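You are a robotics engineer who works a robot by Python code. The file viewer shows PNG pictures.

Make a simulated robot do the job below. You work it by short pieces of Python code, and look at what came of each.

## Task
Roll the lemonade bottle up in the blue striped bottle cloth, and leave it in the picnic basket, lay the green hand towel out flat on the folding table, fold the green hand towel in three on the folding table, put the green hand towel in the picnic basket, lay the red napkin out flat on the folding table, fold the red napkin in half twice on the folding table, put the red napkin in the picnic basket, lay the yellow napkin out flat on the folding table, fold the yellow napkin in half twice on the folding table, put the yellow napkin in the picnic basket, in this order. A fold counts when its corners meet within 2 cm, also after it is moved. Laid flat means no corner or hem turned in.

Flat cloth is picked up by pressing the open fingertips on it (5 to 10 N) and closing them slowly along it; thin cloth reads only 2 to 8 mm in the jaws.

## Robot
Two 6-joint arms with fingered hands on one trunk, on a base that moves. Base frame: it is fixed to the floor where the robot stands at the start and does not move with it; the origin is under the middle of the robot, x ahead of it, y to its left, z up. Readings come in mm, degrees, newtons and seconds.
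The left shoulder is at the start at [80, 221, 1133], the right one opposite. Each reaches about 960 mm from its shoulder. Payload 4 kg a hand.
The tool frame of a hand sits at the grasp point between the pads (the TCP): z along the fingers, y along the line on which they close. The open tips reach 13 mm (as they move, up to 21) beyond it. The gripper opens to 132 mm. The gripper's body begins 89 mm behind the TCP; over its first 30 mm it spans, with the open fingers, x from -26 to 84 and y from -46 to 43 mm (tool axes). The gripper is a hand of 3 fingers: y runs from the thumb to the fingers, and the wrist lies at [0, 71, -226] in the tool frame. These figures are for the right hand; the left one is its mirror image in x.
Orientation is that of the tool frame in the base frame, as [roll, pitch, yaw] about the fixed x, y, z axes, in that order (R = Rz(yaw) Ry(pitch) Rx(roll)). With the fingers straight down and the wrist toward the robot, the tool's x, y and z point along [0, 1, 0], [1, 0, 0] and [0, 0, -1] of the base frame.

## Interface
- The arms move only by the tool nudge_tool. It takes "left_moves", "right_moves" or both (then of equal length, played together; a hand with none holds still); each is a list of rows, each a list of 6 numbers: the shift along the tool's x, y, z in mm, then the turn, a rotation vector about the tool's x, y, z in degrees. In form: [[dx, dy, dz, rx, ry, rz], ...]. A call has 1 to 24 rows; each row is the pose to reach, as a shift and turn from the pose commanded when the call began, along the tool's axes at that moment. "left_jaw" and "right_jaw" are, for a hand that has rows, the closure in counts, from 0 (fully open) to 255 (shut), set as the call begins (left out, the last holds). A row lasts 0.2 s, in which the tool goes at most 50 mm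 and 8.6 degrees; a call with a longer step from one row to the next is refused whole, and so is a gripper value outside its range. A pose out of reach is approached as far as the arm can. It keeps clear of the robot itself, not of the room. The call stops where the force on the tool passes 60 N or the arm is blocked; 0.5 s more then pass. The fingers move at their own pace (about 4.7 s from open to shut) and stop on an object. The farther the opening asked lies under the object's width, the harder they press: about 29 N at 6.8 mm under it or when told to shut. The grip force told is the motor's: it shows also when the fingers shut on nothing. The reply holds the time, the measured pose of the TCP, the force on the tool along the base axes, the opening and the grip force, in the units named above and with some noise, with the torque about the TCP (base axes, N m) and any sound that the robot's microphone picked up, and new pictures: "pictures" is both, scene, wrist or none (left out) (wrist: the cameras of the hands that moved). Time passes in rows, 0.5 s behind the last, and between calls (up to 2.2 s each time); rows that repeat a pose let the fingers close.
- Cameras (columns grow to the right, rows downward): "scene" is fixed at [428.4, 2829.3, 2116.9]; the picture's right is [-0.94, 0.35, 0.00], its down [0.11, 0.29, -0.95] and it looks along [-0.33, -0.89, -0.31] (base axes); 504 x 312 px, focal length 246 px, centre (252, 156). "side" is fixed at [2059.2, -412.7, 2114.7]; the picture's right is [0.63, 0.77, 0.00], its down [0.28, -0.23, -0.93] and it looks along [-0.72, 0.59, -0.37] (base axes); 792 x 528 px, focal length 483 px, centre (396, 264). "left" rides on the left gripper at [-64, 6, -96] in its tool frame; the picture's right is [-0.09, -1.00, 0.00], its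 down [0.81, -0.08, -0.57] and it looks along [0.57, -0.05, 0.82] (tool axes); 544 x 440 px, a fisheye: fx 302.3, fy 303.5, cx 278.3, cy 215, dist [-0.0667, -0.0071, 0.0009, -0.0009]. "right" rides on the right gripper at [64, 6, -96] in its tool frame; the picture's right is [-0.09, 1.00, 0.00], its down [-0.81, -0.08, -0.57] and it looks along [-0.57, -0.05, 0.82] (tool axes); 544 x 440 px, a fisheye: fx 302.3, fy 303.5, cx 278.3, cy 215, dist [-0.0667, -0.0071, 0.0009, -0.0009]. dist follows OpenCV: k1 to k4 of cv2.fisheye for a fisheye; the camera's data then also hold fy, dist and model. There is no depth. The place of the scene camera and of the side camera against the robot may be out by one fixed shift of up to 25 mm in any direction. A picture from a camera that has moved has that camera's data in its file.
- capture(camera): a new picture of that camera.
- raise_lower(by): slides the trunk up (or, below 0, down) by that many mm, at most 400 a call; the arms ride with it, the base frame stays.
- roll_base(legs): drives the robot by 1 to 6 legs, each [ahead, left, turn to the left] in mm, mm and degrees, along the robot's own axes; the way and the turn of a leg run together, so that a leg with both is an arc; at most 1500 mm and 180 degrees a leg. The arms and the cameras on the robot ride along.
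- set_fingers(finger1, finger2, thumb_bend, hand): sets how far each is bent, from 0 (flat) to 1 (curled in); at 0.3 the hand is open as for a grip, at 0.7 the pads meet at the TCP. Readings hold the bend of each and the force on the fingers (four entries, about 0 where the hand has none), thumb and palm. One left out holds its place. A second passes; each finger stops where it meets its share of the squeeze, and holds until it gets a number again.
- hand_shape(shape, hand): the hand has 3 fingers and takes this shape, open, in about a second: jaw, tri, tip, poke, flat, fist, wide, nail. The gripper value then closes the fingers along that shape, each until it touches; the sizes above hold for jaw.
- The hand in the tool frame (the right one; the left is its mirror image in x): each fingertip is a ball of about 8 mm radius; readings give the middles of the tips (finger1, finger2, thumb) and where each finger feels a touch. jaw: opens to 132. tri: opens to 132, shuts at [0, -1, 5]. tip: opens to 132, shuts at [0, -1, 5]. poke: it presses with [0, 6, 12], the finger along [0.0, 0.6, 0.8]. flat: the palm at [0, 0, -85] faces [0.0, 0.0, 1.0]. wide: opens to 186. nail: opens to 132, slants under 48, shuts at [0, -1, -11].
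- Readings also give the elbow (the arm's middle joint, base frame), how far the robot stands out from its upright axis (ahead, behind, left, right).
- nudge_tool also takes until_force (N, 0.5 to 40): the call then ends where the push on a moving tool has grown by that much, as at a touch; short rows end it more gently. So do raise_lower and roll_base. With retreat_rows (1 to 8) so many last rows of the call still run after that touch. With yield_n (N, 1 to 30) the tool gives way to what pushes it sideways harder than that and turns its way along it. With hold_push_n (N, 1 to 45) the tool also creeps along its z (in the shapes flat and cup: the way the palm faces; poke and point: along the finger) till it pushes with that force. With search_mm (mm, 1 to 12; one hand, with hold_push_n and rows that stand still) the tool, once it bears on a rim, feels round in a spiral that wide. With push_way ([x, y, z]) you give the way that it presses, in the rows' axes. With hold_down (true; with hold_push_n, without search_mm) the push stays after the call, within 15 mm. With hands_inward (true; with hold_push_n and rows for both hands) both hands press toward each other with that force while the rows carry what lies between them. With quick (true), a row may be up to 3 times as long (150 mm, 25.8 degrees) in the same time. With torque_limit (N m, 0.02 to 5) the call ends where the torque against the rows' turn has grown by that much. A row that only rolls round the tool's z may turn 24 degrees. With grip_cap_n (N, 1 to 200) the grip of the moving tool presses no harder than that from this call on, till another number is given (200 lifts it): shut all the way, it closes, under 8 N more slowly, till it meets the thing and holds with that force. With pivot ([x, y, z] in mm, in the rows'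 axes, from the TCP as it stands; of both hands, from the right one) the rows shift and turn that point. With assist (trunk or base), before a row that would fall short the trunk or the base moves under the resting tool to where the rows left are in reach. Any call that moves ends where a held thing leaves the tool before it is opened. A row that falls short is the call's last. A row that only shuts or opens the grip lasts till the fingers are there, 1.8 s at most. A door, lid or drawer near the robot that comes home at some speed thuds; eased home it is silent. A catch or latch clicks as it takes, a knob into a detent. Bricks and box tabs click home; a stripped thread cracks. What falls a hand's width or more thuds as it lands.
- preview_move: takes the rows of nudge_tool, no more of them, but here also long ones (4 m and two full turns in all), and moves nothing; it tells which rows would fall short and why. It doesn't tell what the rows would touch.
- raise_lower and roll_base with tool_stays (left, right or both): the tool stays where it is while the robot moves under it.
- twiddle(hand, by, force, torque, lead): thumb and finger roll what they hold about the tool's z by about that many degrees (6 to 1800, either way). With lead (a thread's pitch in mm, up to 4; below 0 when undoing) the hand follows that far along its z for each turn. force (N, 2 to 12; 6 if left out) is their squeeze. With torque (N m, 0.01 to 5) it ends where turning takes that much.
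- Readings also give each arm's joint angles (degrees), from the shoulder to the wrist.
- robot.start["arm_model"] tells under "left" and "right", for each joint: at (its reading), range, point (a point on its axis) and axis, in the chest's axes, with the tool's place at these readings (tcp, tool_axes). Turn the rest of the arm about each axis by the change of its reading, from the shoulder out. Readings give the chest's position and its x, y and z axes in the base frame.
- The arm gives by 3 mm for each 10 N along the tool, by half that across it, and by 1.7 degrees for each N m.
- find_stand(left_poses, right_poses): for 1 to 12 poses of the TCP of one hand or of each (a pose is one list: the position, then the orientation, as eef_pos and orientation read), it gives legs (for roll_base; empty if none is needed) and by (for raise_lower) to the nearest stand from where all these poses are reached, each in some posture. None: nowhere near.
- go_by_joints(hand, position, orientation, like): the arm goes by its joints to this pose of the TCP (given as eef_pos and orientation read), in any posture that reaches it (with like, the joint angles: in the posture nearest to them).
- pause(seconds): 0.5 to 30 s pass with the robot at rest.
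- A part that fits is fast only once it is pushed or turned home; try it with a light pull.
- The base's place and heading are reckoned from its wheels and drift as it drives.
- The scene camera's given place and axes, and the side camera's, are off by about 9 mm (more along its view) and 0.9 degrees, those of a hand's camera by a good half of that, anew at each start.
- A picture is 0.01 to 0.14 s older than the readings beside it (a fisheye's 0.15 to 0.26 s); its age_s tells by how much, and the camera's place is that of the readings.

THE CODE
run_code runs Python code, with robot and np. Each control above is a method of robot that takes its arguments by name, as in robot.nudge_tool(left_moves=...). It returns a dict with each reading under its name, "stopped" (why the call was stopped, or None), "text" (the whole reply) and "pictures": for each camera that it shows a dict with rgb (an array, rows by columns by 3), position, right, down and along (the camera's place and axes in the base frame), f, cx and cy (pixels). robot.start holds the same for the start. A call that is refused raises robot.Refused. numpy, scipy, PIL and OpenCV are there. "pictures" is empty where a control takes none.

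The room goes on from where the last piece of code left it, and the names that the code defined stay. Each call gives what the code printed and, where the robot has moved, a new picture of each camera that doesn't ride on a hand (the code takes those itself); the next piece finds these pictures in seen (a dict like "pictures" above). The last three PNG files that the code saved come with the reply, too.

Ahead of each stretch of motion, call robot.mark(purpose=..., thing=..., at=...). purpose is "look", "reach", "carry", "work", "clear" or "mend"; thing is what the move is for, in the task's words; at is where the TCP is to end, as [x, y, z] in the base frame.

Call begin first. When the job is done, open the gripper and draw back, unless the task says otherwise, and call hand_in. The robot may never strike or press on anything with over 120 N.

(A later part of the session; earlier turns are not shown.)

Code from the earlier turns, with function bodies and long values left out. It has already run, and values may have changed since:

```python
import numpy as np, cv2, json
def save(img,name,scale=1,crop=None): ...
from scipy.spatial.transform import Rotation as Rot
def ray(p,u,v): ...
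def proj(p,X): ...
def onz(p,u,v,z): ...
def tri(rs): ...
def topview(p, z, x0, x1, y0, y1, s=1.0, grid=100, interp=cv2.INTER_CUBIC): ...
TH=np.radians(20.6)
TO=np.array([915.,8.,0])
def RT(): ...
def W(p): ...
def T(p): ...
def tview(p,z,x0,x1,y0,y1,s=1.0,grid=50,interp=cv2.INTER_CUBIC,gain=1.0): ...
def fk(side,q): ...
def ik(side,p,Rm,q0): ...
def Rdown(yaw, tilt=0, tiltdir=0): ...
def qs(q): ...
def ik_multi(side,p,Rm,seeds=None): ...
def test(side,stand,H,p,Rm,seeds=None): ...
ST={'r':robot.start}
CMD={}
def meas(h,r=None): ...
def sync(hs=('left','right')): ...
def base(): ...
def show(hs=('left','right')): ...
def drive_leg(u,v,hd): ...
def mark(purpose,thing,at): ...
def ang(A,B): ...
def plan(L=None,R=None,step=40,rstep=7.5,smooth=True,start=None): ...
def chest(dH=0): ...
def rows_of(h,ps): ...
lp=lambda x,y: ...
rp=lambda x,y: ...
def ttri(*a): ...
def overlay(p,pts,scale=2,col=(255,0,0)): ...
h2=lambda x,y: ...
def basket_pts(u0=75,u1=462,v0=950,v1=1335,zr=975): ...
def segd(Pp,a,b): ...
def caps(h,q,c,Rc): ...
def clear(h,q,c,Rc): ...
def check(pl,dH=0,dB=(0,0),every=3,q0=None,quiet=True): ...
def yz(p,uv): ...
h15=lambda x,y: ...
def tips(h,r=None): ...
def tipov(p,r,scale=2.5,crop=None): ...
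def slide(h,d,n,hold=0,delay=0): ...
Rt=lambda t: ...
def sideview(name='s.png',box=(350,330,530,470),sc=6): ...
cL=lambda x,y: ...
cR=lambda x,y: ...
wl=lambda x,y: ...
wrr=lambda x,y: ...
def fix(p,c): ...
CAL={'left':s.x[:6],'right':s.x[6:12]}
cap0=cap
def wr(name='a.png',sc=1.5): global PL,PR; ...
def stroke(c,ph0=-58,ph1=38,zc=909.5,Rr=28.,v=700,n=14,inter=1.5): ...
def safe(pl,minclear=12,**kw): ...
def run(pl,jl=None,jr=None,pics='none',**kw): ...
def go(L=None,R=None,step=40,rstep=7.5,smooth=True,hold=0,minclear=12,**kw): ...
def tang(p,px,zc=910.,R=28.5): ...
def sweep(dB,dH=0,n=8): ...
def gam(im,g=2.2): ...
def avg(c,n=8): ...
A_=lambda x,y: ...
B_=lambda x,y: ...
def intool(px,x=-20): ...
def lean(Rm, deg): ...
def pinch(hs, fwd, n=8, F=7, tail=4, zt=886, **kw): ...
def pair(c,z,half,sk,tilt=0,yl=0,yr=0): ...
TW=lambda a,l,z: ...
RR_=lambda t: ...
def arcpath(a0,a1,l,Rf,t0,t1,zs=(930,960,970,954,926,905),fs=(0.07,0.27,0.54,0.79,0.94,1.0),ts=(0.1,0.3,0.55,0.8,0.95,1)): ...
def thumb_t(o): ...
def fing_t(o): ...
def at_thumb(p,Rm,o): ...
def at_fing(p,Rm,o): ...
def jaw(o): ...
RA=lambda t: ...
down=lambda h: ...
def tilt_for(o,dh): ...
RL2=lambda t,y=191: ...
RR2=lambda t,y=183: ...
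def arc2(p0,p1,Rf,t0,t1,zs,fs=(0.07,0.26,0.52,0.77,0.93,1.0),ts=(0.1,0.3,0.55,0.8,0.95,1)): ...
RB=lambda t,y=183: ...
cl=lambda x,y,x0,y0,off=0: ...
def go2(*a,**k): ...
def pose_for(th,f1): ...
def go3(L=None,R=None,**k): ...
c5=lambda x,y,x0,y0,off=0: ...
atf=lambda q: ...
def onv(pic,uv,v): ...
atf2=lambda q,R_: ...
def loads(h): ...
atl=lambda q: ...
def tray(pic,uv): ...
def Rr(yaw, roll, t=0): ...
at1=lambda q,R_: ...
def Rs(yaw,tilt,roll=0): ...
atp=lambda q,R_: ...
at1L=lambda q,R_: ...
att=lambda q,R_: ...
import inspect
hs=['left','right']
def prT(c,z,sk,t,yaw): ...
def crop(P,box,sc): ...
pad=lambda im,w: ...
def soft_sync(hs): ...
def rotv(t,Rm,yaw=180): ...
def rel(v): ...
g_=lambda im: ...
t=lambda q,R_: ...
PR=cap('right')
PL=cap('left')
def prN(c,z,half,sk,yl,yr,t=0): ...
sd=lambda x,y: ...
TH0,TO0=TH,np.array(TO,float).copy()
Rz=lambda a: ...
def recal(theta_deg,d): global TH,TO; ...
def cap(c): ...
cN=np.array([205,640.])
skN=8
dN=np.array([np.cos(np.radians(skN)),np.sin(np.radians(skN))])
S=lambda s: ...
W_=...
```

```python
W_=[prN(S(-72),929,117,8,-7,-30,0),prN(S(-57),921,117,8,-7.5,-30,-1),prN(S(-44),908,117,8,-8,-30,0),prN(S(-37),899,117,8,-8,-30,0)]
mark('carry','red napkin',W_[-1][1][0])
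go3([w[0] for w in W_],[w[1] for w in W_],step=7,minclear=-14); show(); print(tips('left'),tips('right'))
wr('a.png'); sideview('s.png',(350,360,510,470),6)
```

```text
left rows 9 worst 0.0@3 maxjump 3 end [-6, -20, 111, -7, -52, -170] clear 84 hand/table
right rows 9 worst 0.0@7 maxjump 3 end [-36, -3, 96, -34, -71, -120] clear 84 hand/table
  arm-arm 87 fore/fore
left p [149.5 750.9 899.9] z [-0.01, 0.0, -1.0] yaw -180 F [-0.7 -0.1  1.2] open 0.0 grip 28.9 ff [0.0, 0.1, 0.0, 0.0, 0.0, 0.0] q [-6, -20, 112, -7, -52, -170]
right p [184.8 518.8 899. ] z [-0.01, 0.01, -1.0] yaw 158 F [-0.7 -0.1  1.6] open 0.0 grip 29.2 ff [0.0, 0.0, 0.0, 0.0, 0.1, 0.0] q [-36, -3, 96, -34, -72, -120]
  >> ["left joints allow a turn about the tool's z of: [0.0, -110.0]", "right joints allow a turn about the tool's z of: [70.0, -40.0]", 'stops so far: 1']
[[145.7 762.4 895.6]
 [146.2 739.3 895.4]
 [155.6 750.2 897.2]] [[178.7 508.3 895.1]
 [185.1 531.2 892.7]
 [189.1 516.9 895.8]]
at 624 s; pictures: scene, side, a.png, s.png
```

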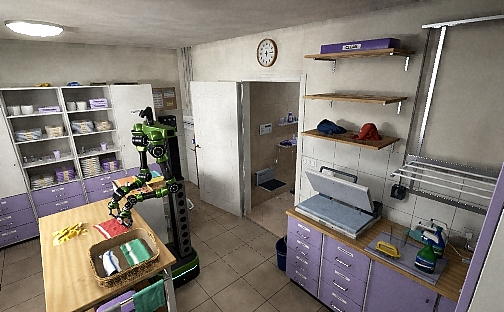

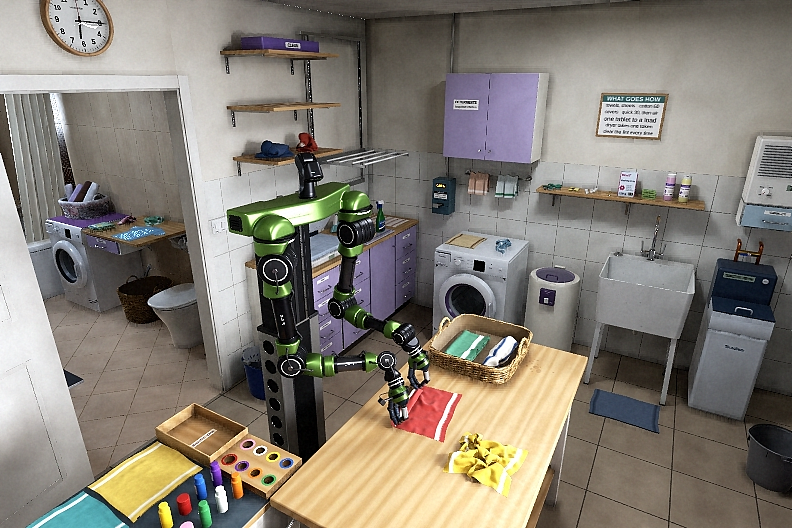

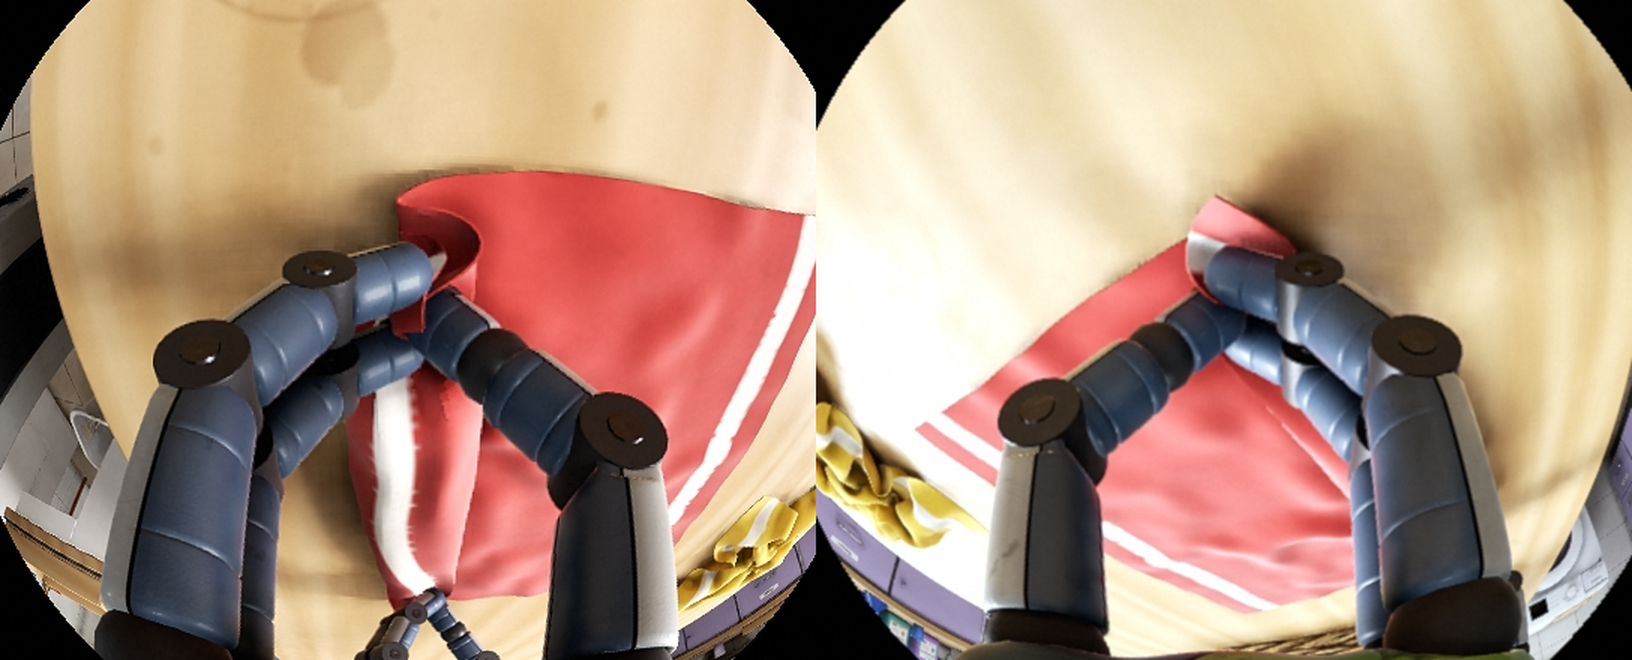

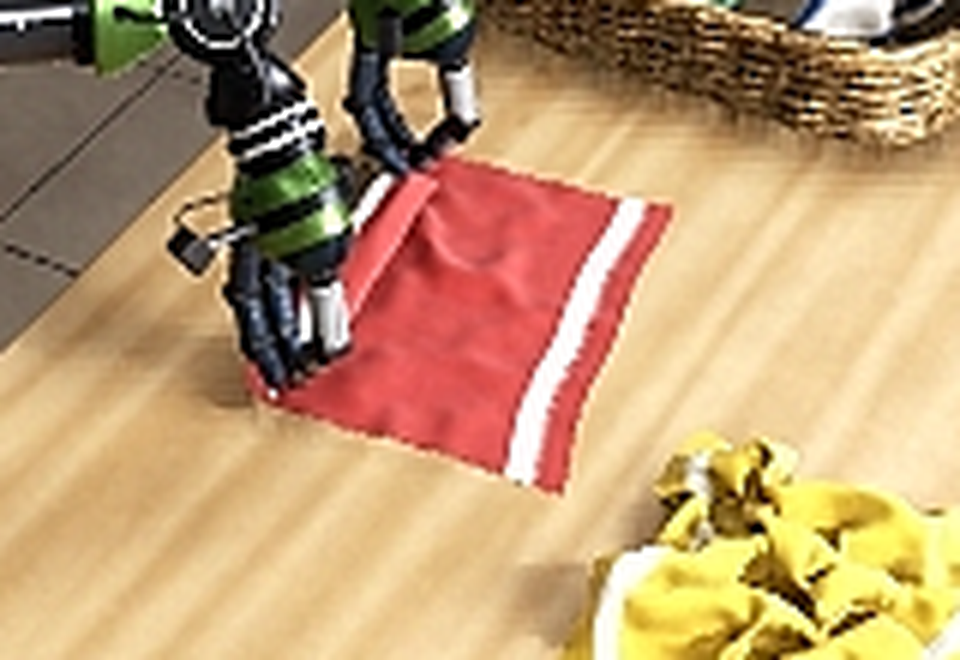

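```python
W_=[prN(S(-53),899,117.5,8,-8,-30,4)]
mark('work','red napkin',prN(S(-103),897,120,8,-8,-30,6)[1][0])
go3([w[0] for w in W_],[w[1] for w in W_],step=6,minclear=-14)
run(plan([(CMD['left'][0]-[0,0,10],CMD['left'][1])],[(CMD['right'][0]-[0,0,10],CMD['right'][1])],step=2.5),until_force=3)
run({h:[CMD[h]]*3 for h in hs},hold_push_n=4); soft_sync(hs); show(); print(tips('left'),tips('right'))
wr('b.png')
pl={}
for h,sg in(('left',1),('right',-1)):
    p,Rm=CMD[h]; yaw=180 if h=='left' else 158; f0=p+Rm@fing_t(0); nv=np.r_[-dN[1],dN[0],0]*sg
    rows=[]
    for i in range(1,15):
        o=min(44,5.5*i); Rn=rotv(min(4,0.8*i),Rm,yaw)
        yh=np.r_[np.cos(np.radians(yaw)),np.sin(np.radians(yaw)),0]
        rows.append(at_fing(f0+yh*o/2-np.r_[dN,0]*50*i/14+nv*4*i/14,Rn,o))
    pl[h]=rows
safe(pl,-14)
try: run(pl,hold_push_n=4,jl=jaw(44),jr=jaw(44))
except RuntimeError as e: print(e)
soft_sync(hs); show(); print(tips('left'),tips('right'))
wr('a.png'); sideview('s.png',(350,360,510,470),6)
```

```text
left rows 3 worst 0.0@2 maxjump 2 end [-8, -24, 113, -10, -46, -166] clear 84 hand/table
right rows 3 worst 0.0@2 maxjump 2 end [-38, -7, 99, -37, -69, -115] clear 84 hand/table
  arm-arm 89 fore/fore
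left p [133.8 749.5 895.6] z [0.07, 0.01, -1.0] yaw -180 F [-0.4 -0.1  3.1] open 0.0 grip 29.3 ff [0.0, 0.0, 0.0, 0.0, 0.0, 0.0] q [-8, -25, 113, -11, -45, -165]
right p [169.4 516.6 896.6] z [0.07, 0.01, -1.0] yaw 158 F [-1.1 -0.1  5.5] open 0.0 grip 28.5 ff [0.0, 0.0, 0.1, 0.0, 0.1, 0.1] q [-38, -7, 99, -37, -69, -115]
  >> ["left joints allow a turn about the tool's z of: [0.0, -110.0]", "right joints allow a turn about the tool's z of: [80.0, -40.0]", 'stops so far: 1']
[[130.3 761.  891.1]
 [130.8 738.  890.7]
 [140.  748.9 893.3]] [[163.6 506.1 892.1]
 [170.1 529.  890.4]
 [173.9 514.7 893.7]]
left rows 14 worst 0.0@9 maxjump 1 end [-13, -34, 118, -20, -38, -154] clear 80 hand/table
right rows 14 worst 0.0@1 maxjump 1 end [-44, -15, 105, -44, -70, -107] clear 80 hand/table
  arm-arm 88 fore/fore
left p [ 84.7 746.5 895.6] z [0.14, 0.01, -0.99] yaw -180 F [1.1 0.5 5.8] open 21.2 grip 0.5 ff [1.5, 0.0, 0.0, 0.0, 0.1, 0.0] q [-13, -34, 117, -19, -38, -154]
right p [120.  506.  899.9] z [0.13, -0.01, -0.99] yaw 158 F [ 1.9 -0.6  5.1] open 43.6 grip 0.1 ff [0.1, 0.0, 0.0, 0.0, 0.0, 0.1] q [-45, -14, 105, -43, -71, -108]
  >> ["left joints allow a turn about the tool's z of: [0.0, -120.0]", "right joints allow a turn about the tool's z of: [70.0, -40.0]", 'stops so far: 1']
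[[ 68.3 758.3 888. ]
 [ 67.7 733.5 889.1]
 [103.9 746.6 893.5]] [[ 87.5 506.5 890.3]
 [ 97.3 528.  891.4]
 [149.2 494.2 899.7]]
at 632 s; pictures: scene, side, b.png, a.png, s.png
```

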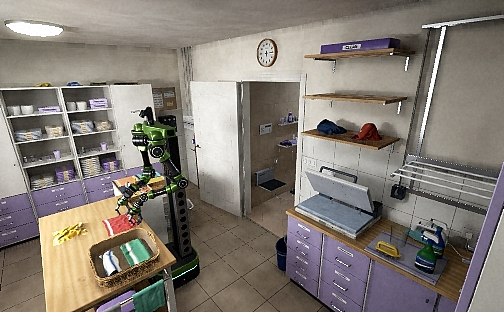

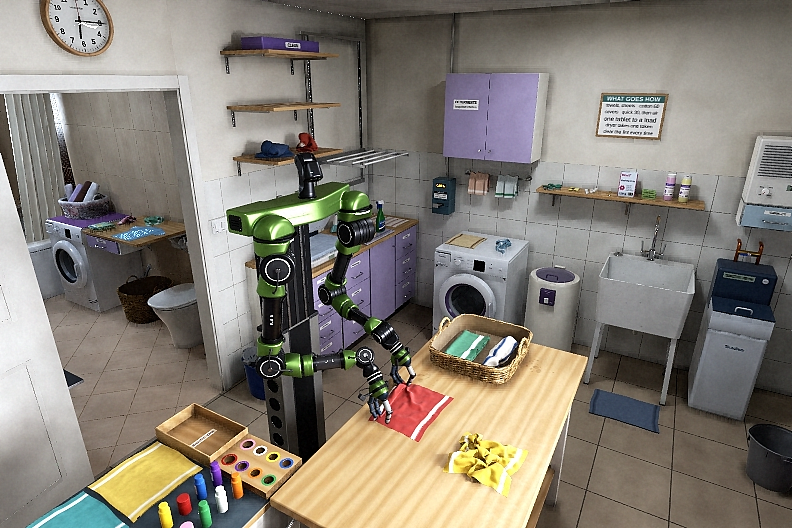

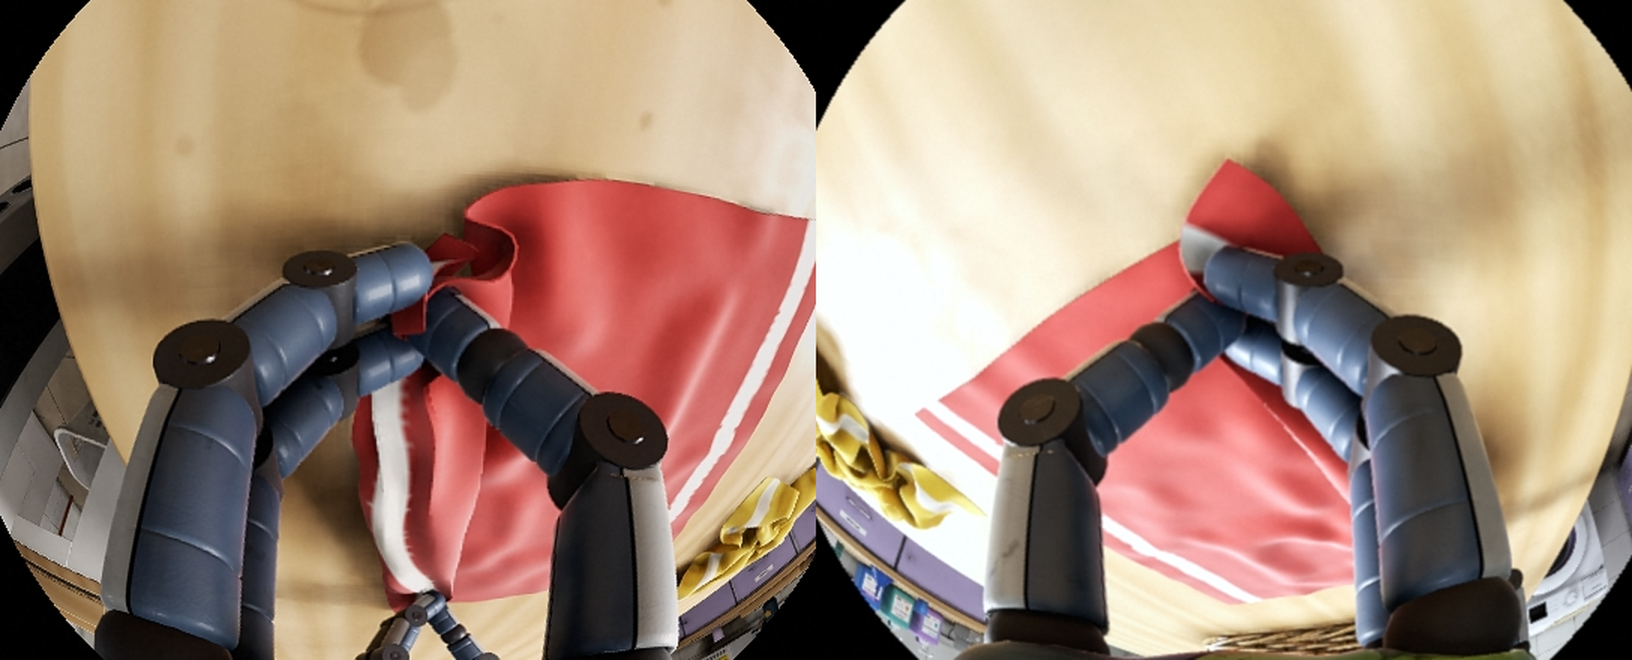

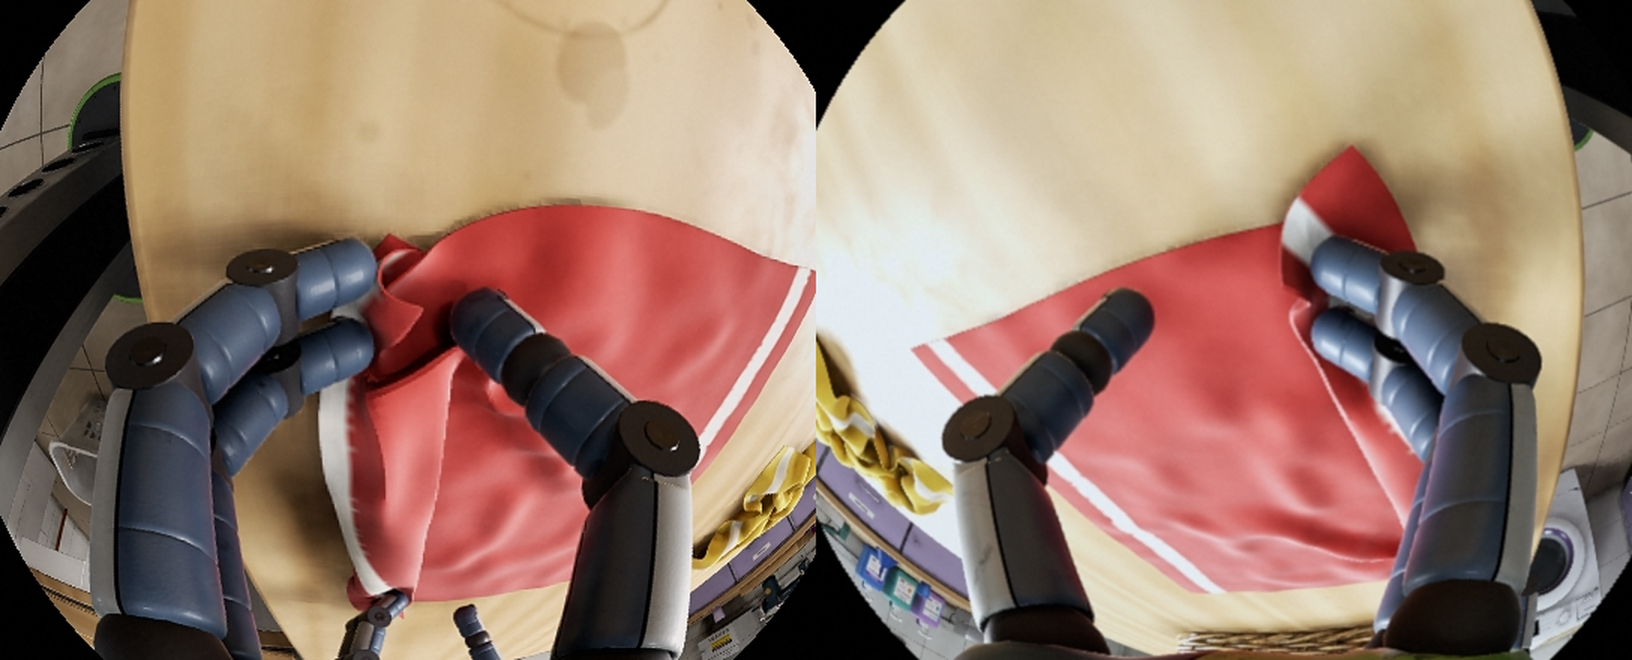

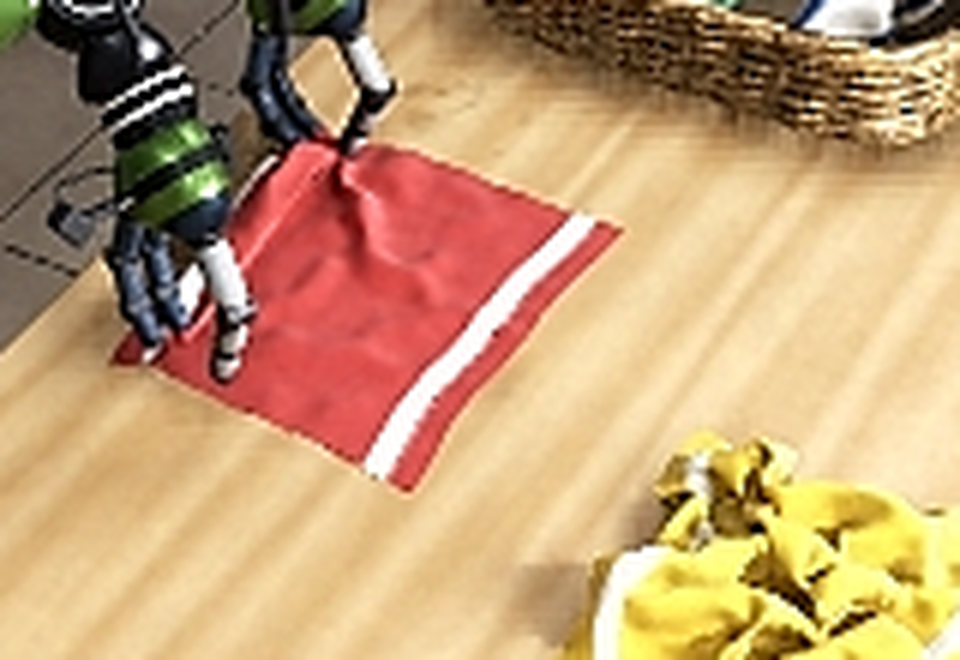

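```python
pL,RL=CMD['left']; pR,RR=CMD['right']
mark('clear','red napkin',pR+[15,0,75])
go3([(pL+[0,0,16],RL),(pL+[6,0,40],RL),(pL+[20,0,80],RB(3,181))],[(pR+[0,0,16],RR),(pR+[6,0,40],RR),(pR+[15,0,76],RB(3,165))],step=[7,14,20],jl=jaw(46),jr=jaw(46),minclear=-14); show()
wr('a.png'); PL['rgb']=avg('left',6); PR['rgb']=avg('right',6)
save(np.hstack([tview(PL,885,0,340,440,840,2.2,20),tview(PR,885,0,340,440,840,2.2,20)]),'b.png')
sideview('s.png',(350,360,510,470),6)
```

```text
left rows 7 worst 0.0@4 maxjump 6 end [-10, -29, 129, -10, -58, -165] clear 82 hand/table
right rows 7 worst 0.0@5 maxjump 7 end [-39, -12, 116, -33, -77, -128] clear 87 hand/table
  arm-arm 93 fore/fore
left p [103.9 746.6 973.4] z [0.05, 0.0, -1.0] yaw -179 F [-0.5  0.2  0.4] open 46.2 grip 0.0 ff [0.0, 0.1, 0.1, 0.0, 0.0, 0.1] q [-10, -30, 129, -10, -58, -165]
right p [134.7 505.5 973.8] z [0.05, -0.01, -1.0] yaw 165 F [-0.  -0.3 -1. ] open 45.4 grip 0.0 ff [0.0, 0.0, 0.1, 0.0, 0.0, 0.1] q [-40, -12, 117, -34, -77, -128]
  >> ["left joints allow a turn about the tool's z of: [0.0, -90.0]", "right joints allow a turn about the tool's z of: [60.0, -30.0]", 'stops so far: 1']
at 635 s; pictures: scene, side, a.png, b.png, s.png
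```

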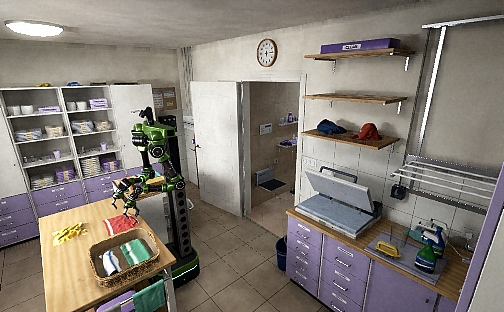

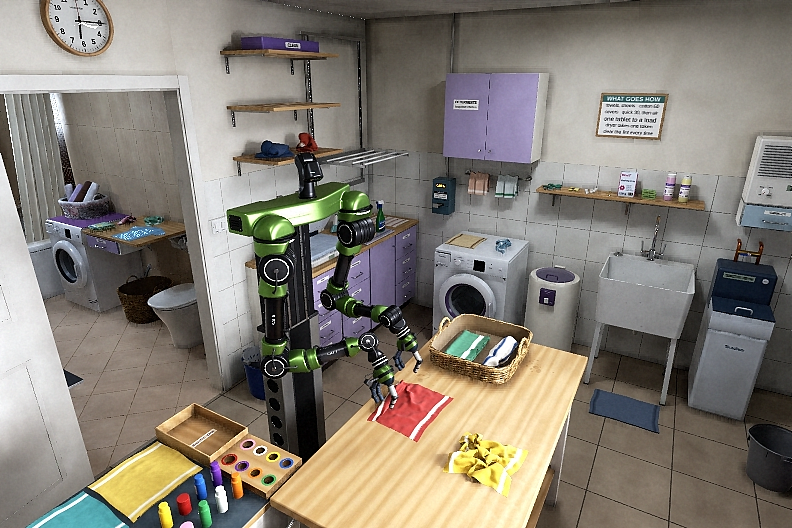

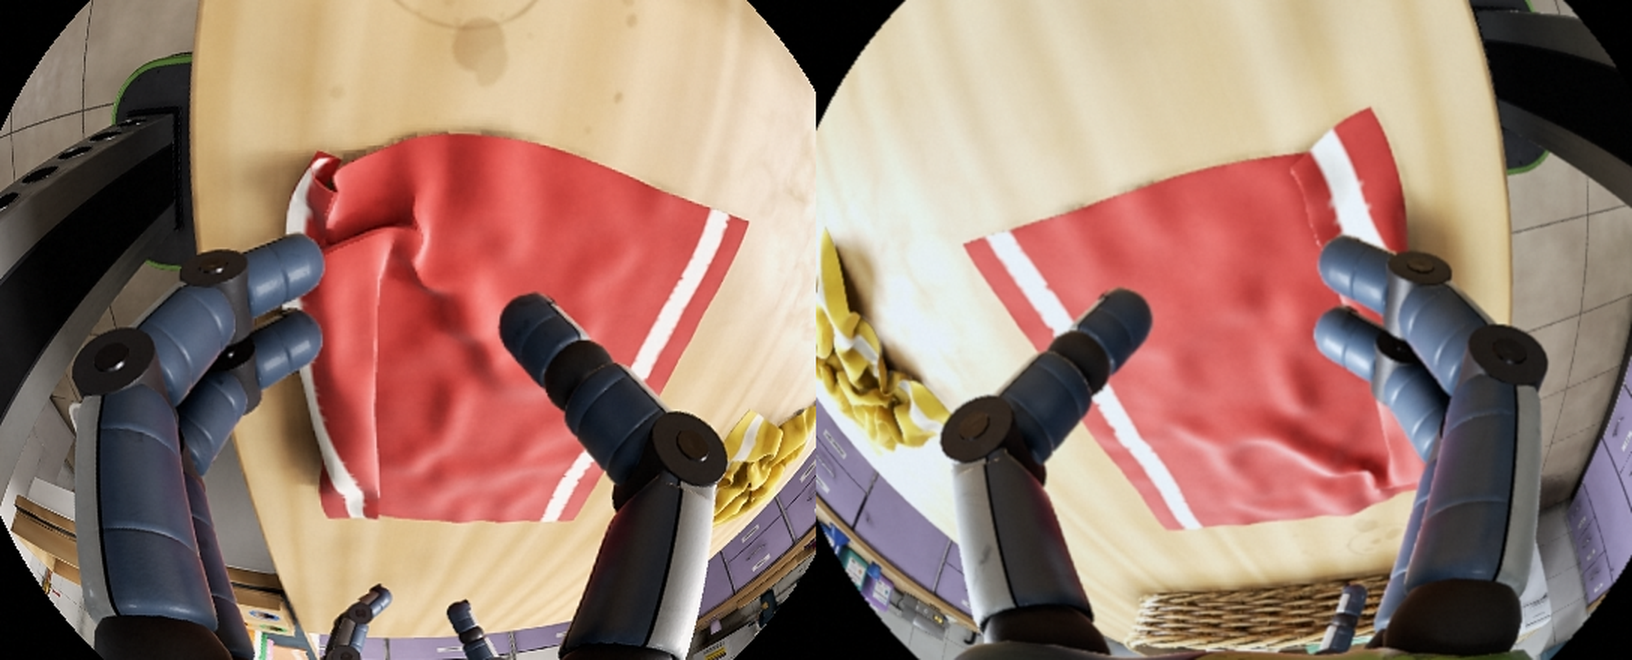

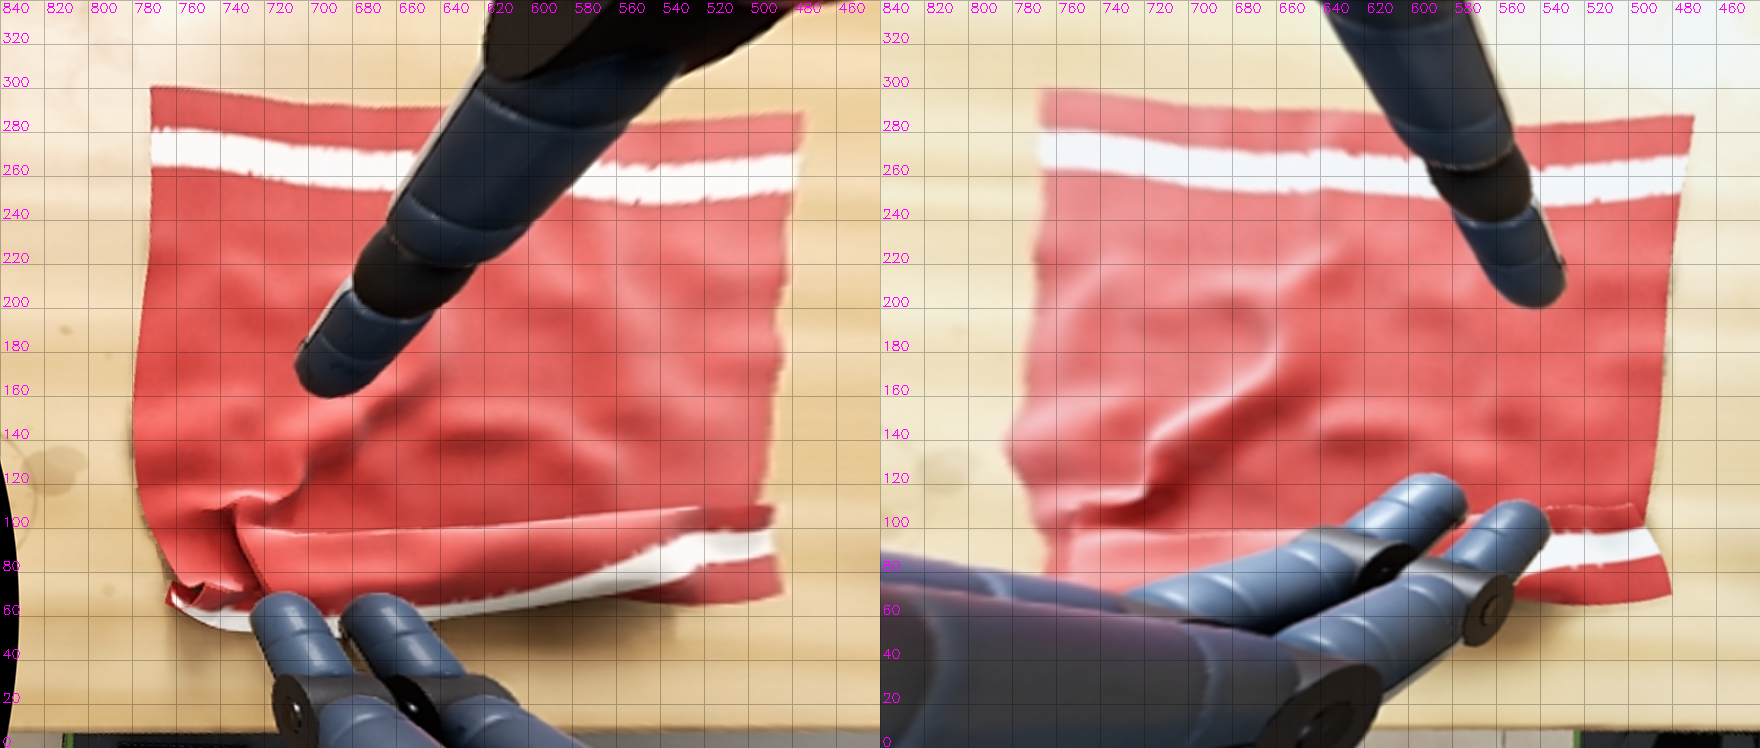

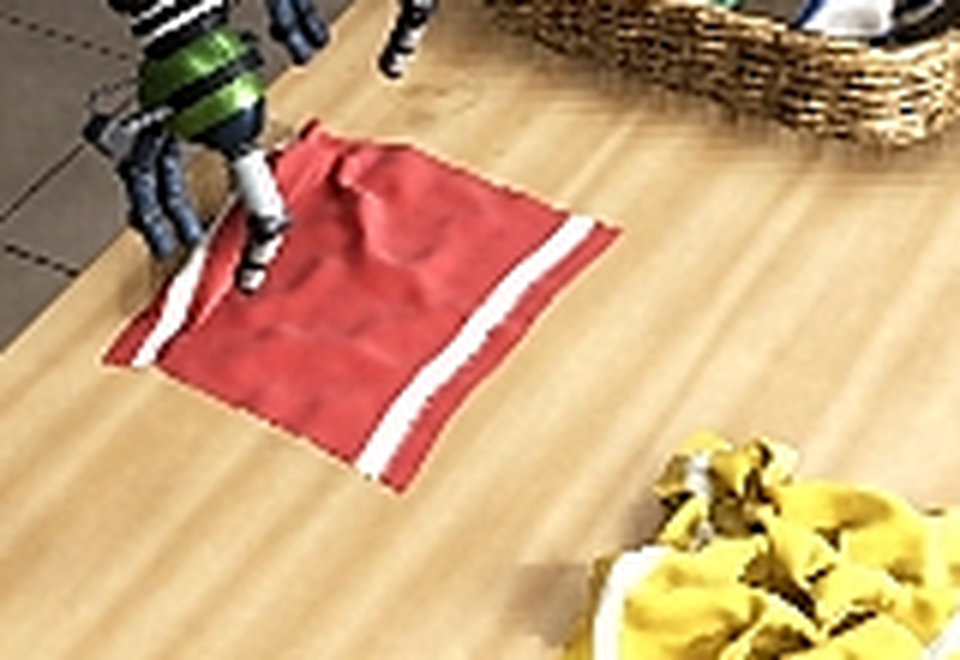

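```python
oW=122
RLw=RB(tilt_for(oW,0),183); RRw=RB(tilt_for(oW,0),178)
gL=(np.array([203,746,895.]),RLw); gR=(np.array([198,511,895.]),RRw)
mark('mend','red napkin',gR[0]+[-108,0,0])
go([(gL[0]+[-25,0,55],RLw),(gL[0]+[0,0,13],RLw)],[(gR[0]+[-15,0,55],RRw),(gR[0]+[0,0,13],RRw)],step=[12,8],jl=jaw(oW),jr=jaw(oW),minclear=-14,hold=1); show()
run(plan([(gL[0]-[0,0,8],RLw)],[(gR[0]-[0,0,8],RRw)],step=3),until_force=4)
run({h:[CMD[h]]*3 for h in hs},hold_push_n=5); soft_sync(hs); show(); print(tips('left'),tips('right'))
pl=plan([(CMD['left'][0]+[-110,3,0],CMD['left'][1])],[(CMD['right'][0]+[-108,0,0],CMD['right'][1])],step=12)
run(safe(pl,-14),hold_push_n=5); soft_sync(hs); show(); print(tips('left'),tips('right'))
wr('a.png'); sideview('s.png',(330,350,490,460),6)
```

```text
left rows 14 worst 0.0@10 maxjump 3 end [-6, -12, 106, -9, -56, -167] clear 93 hand/table
right rows 14 worst 0.0@7 maxjump 3 end [-31, -4, 98, -21, -61, -145] clear 93 hand/table
  arm-arm 101 fore/fore
left p [203.3 746.1 907.9] z [-0.01, 0.0, -1.0] yaw -177 F [-0.4 -0.   0.7] open 123.0 grip 0.1 ff [0.1, 0.0, 0.0, 0.1, 0.0, 0.0] q [-6, -12, 107, -9, -56, -167]
right p [197.9 510.9 907.1] z [-0.01, -0.0, -1.0] yaw 178 F [-0.2 -0.4  0.5] open 120.8 grip 0.1 ff [0.1, 0.0, 0.0, 0.0, 0.0, 0.0] q [-31, -4, 99, -22, -61, -144]
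  >> ["left joints allow a turn about the tool's z of: [0.0, -100.0]", "right joints allow a turn about the tool's z of: [90.0, -20.0]", 'stops so far: 1']
left p [202.3 745.9 892.9] z [-0.0, 0.0, -1.0] yaw -177 F [-1.3  0.2  3.8] open 121.4 grip 0.0 ff [0.0, 0.0, 0.0, 0.0, 0.0, 0.0] q [-6, -12, 104, -9, -53, -166]
right p [198.6 511.  893.7] z [-0.0, -0.0, -1.0] yaw 178 F [ 1.  -1.6  6. ] open 122.3 grip 0.1 ff [0.1, 0.0, 0.0, 0.0, 0.1, 0.0] q [-31, -4, 96, -23, -59, -143]
  >> ["left joints allow a turn about the tool's z of: [0.0, -110.0]", "right joints allow a turn about the tool's z of: [100.0, -20.0]", 'stops so far: 1']
[[132.2 754.3 887.8]
 [134.  731.3 887.9]
 [272.1 749.8 888.5]] [[128.2 502.  889. ]
 [129.5 526.2 888.9]
 [268.3 508.8 889.3]]
left rows 10 worst 0.0@5 maxjump 2 end [-10, -28, 116, -13, -49, -160] clear 77 hand/table
right rows 10 worst 0.0@3 maxjump 2 end [-42, -17, 108, -29, -62, -131] clear 77 hand/table
  arm-arm 108 fore/fore
left p [ 92.7 749.  893. ] z [-0.0, 0.0, -1.0] yaw -177 F [-0.4 -0.8  4.9] open 122.2 grip 0.1 ff [0.0, 0.1, 0.0, 0.0, 0.2, 0.1] q [-10, -29, 116, -12, -49, -161]
right p [ 91.1 510.6 893.7] z [-0.0, -0.0, -1.0] yaw 178 F [1.5 0.2 5.3] open 122.2 grip 0.1 ff [0.0, 0.0, 0.0, 0.1, 0.0, 0.0] q [-42, -18, 108, -29, -62, -131]
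  >> ["left joints allow a turn about the tool's z of: [0.0, -100.0]", "right joints allow a turn about the tool's z of: [80.0, -20.0]", 'stops so far: 1']
[[ 22.6 757.7 887.6]
 [ 24.4 734.4 888. ]
 [161.6 752.  888.8]] [[ 22.1 500.9 888.4]
 [ 22.1 525.8 888.7]
 [160.8 508.5 889.5]]
at 646 s; pictures: scene, side, a.png, s.png
```

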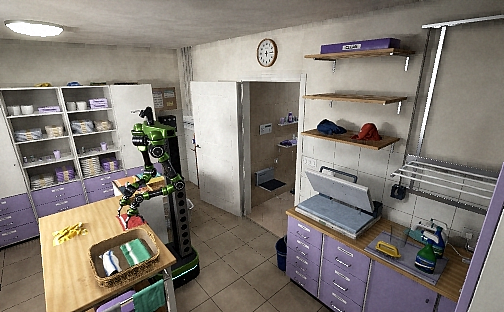

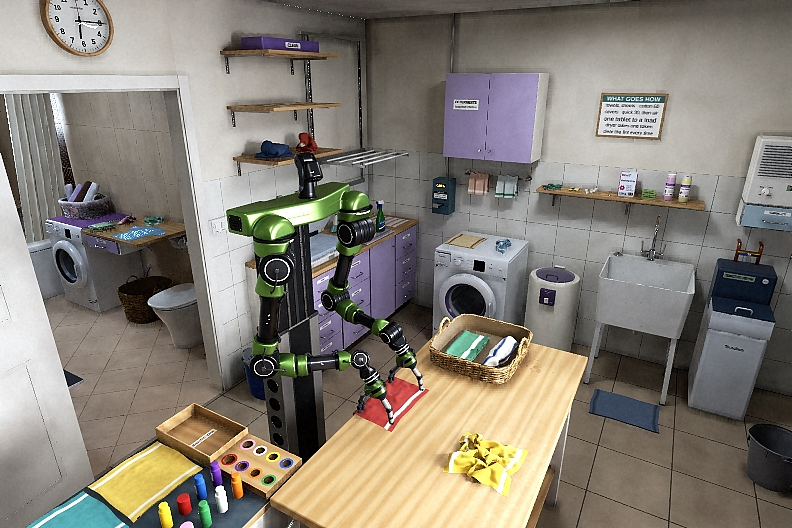

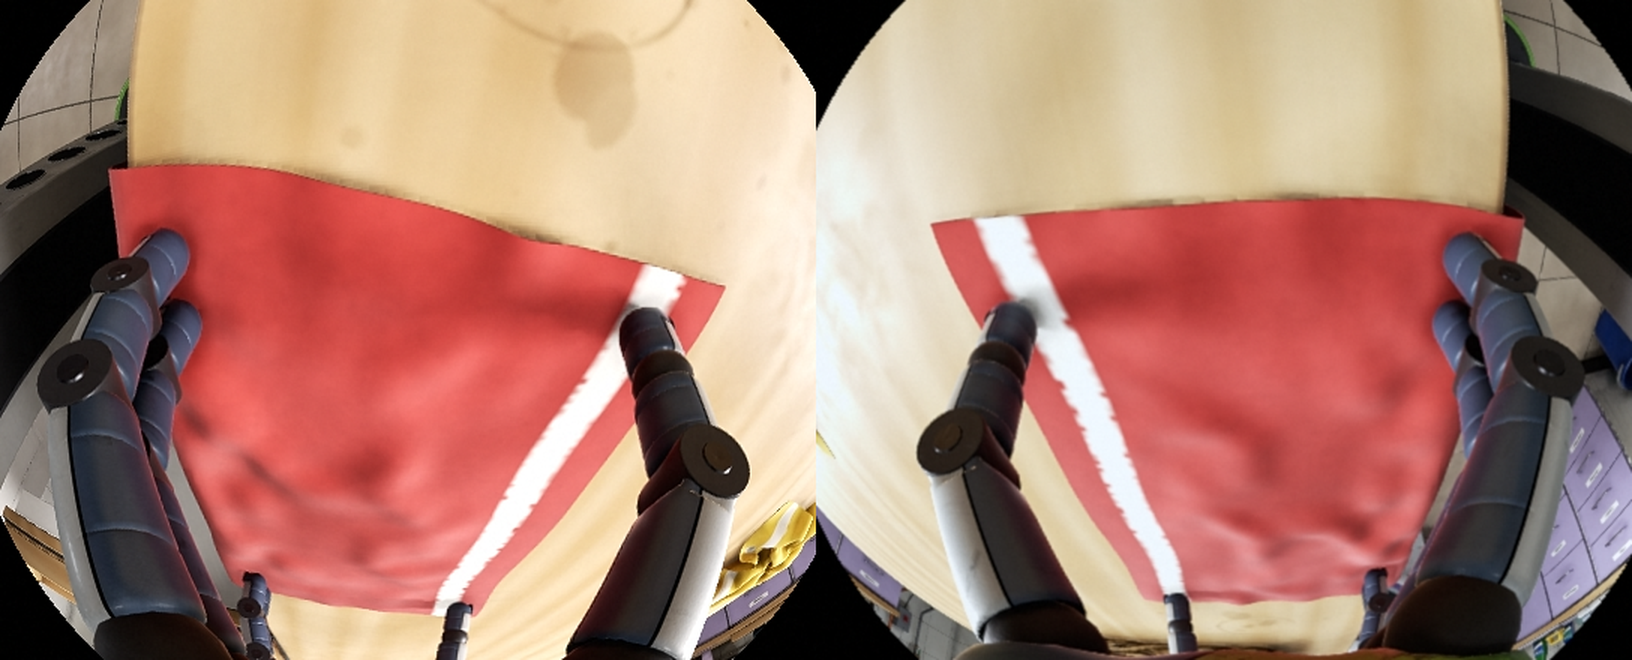

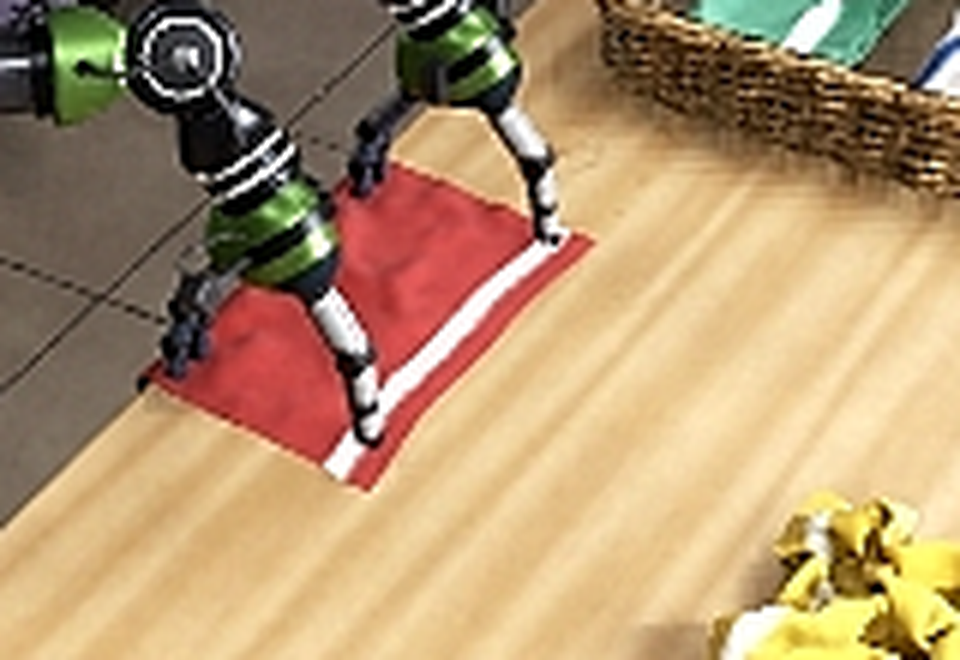

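```python
rz=lambda a,R_:Rz(np.radians(a))@R_
mark('work','red napkin',CMD['right'][0]+[186,2,0])
pl=plan([(CMD['left'][0]+[170,5,0],rz(3.5,CMD['left'][1]))],[(CMD['right'][0]+[186,2,0],rz(3.5,CMD['right'][1]))],step=13)
run(safe(pl,-14),hold_push_n=5); soft_sync(hs); show(); print(tips('left'),tips('right'))
wr('a.png'); sideview('s.png',(350,360,510,470),6)
```

```text
left rows 15 worst 0.0@2 maxjump 2 end [-4, -3, 94, -10, -53, -164] clear 77 hand/table
right rows 15 worst 0.0@6 maxjump 2 end [-25, 7, 83, -17, -54, -153] clear 77 hand/table
  arm-arm 112 fore/fore
left p [262.5 753.8 893.1] z [-0.01, 0.0, -1.0] yaw -174 F [-1.2 -0.7  4.3] open 122.3 grip 0.0 ff [0.1, 0.1, 0.0, 0.0, 0.1, 0.0] q [-4, -3, 95, -10, -54, -165]
right p [275.6 513.7 894.1] z [-0.0, -0.0, -1.0] yaw -178 F [-1.1  0.9  4.4] open 121.9 grip 0.0 ff [0.0, 0.1, 0.1, 0.1, 0.1, 0.1] q [-26, 7, 84, -17, -54, -153]
  >> ["left joints allow a turn about the tool's z of: [0.0, -110.0]", "right joints allow a turn about the tool's z of: [130.0, -10.0]", 'stops so far: 1']
[[194.2 758.3 888.7]
 [195.3 734.6 887.3]
 [331.9 760.8 889.2]] [[207.4 499.5 889. ]
 [206.3 523.5 889.7]
 [345.4 516.2 889.8]]
at 650 s; pictures: scene, side, a.png, s.png
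```

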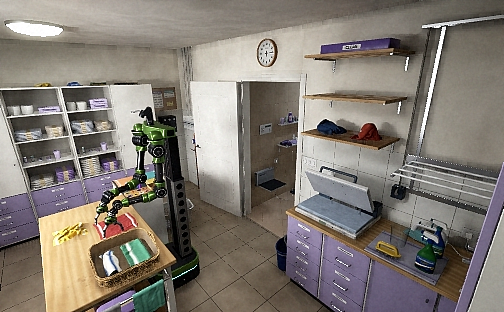

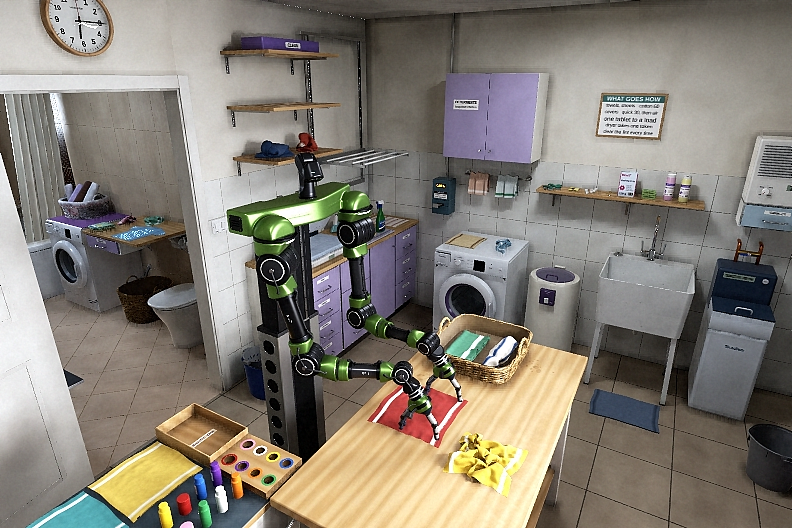

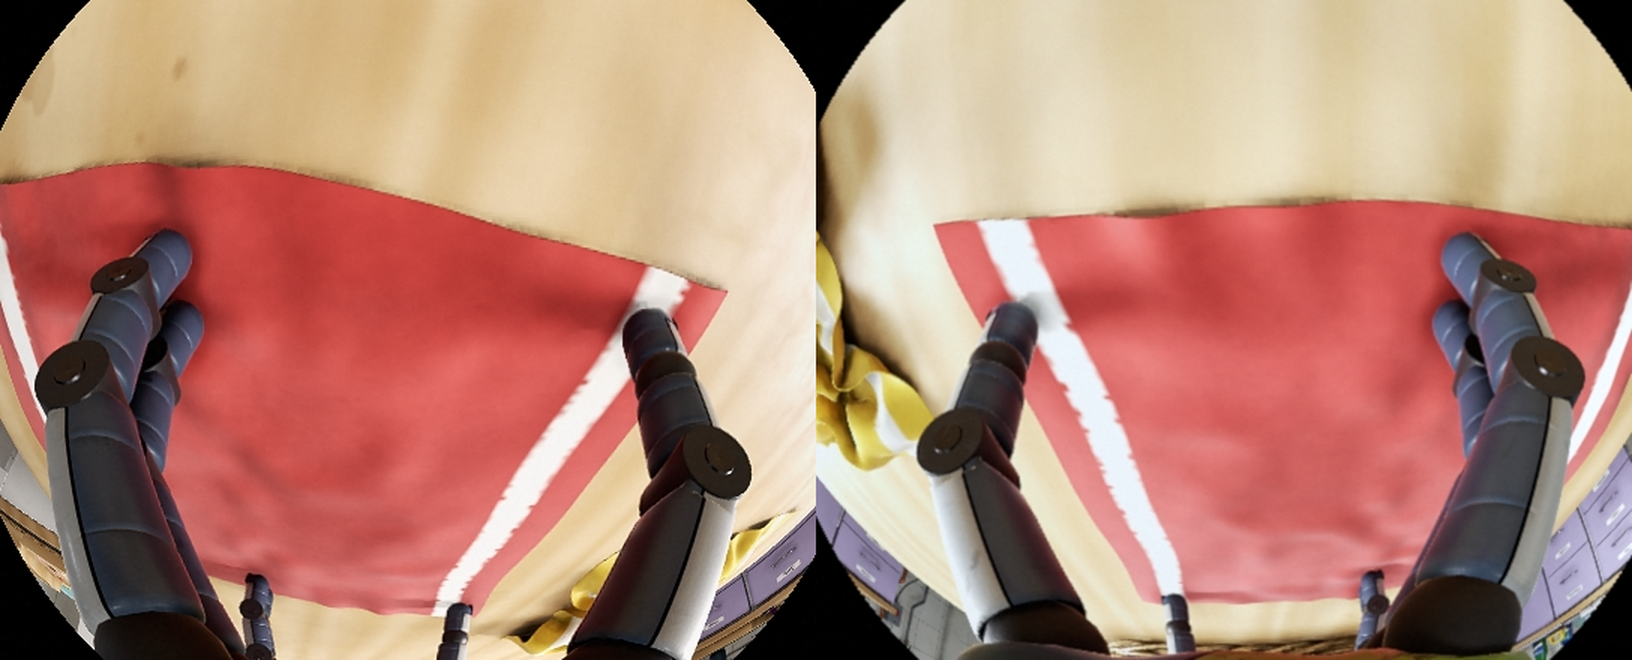

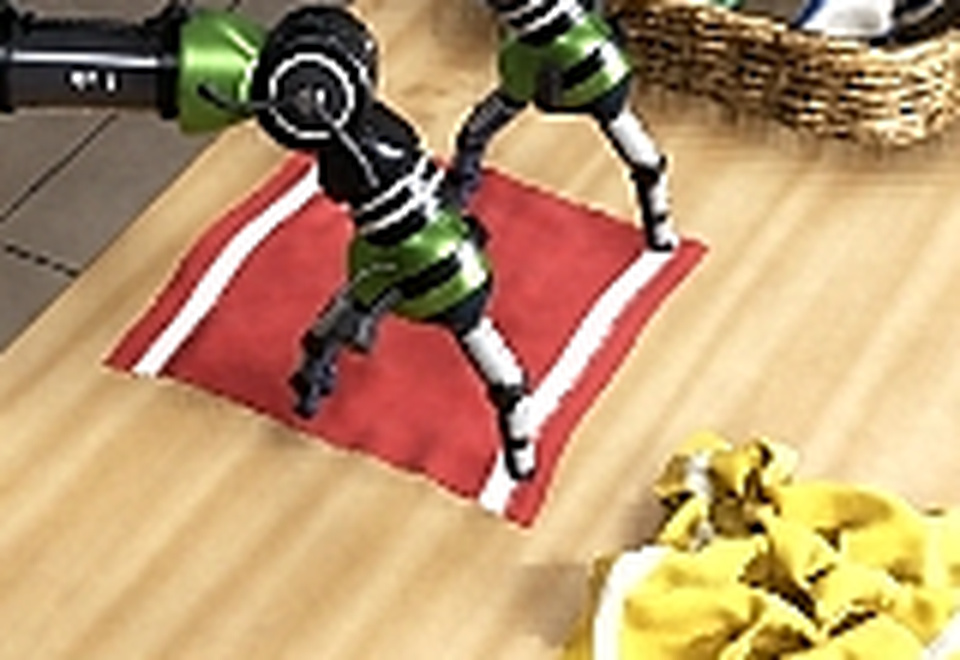

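```python
pL,RL=CMD['left']; pR,RR=CMD['right']
mark('clear','red napkin',[214,510,985])
go3([(pL+[0,0,18],RL)],[(pR+[0,0,18],RR)],step=8,minclear=-14)
go3([(pL+[-20,0,60],RL),((203,754,985),RB(0,184))],[(pR+[-20,0,60],RR),((214,510,985),RB(0,182))],step=16,jl=jaw(46),jr=jaw(46),minclear=-14)
ST['r']=robot.pause(seconds=1.2); show()
wr('a.png'); PL['rgb']=avg('left',8); PR['rgb']=avg('right',8)
save(np.hstack([tview(PL,884,30,390,450,810,2.4,20),tview(PR,884,30,390,450,810,2.4,20)]),'b.png')
```

```text
left rows 3 worst 0.0@0 maxjump 1 end [-4, -3, 98, -9, -56, -165] clear 83 hand/table
right rows 3 worst 0.0@0 maxjump 1 end [-26, 7, 87, -16, -57, -154] clear 84 hand/table
  arm-arm 114 fore/fore
left rows 7 worst 0.0@6 maxjump 3 end [-5, -11, 119, -8, -68, -169] clear 109 hand/table
right rows 7 worst 0.0@1 maxjump 3 end [-29, -2, 109, -16, -71, -155] clear 110 hand/table
  arm-arm 114 fore/fore
left p [203.1 754.2 984.2] z [-0.01, 0.0, -1.0] yaw -175 F [-0.3 -0.1  0.2] open 46.3 grip 0.0 ff [0.0, 0.1, 0.0, 0.1, 0.0, 0.0] q [-5, -11, 119, -8, -68, -168]
right p [215.2 509.4 984.6] z [-0.0, 0.0, -1.0] yaw -178 F [-0.1 -0.1 -0.6] open 46.3 grip 0.1 ff [0.0, 0.0, 0.0, 0.0, 0.0, 0.0] q [-29, -2, 109, -16, -71, -155]
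  >> ['stops so far: 1']
at 654 s; pictures: scene, side, a.png, b.png
```

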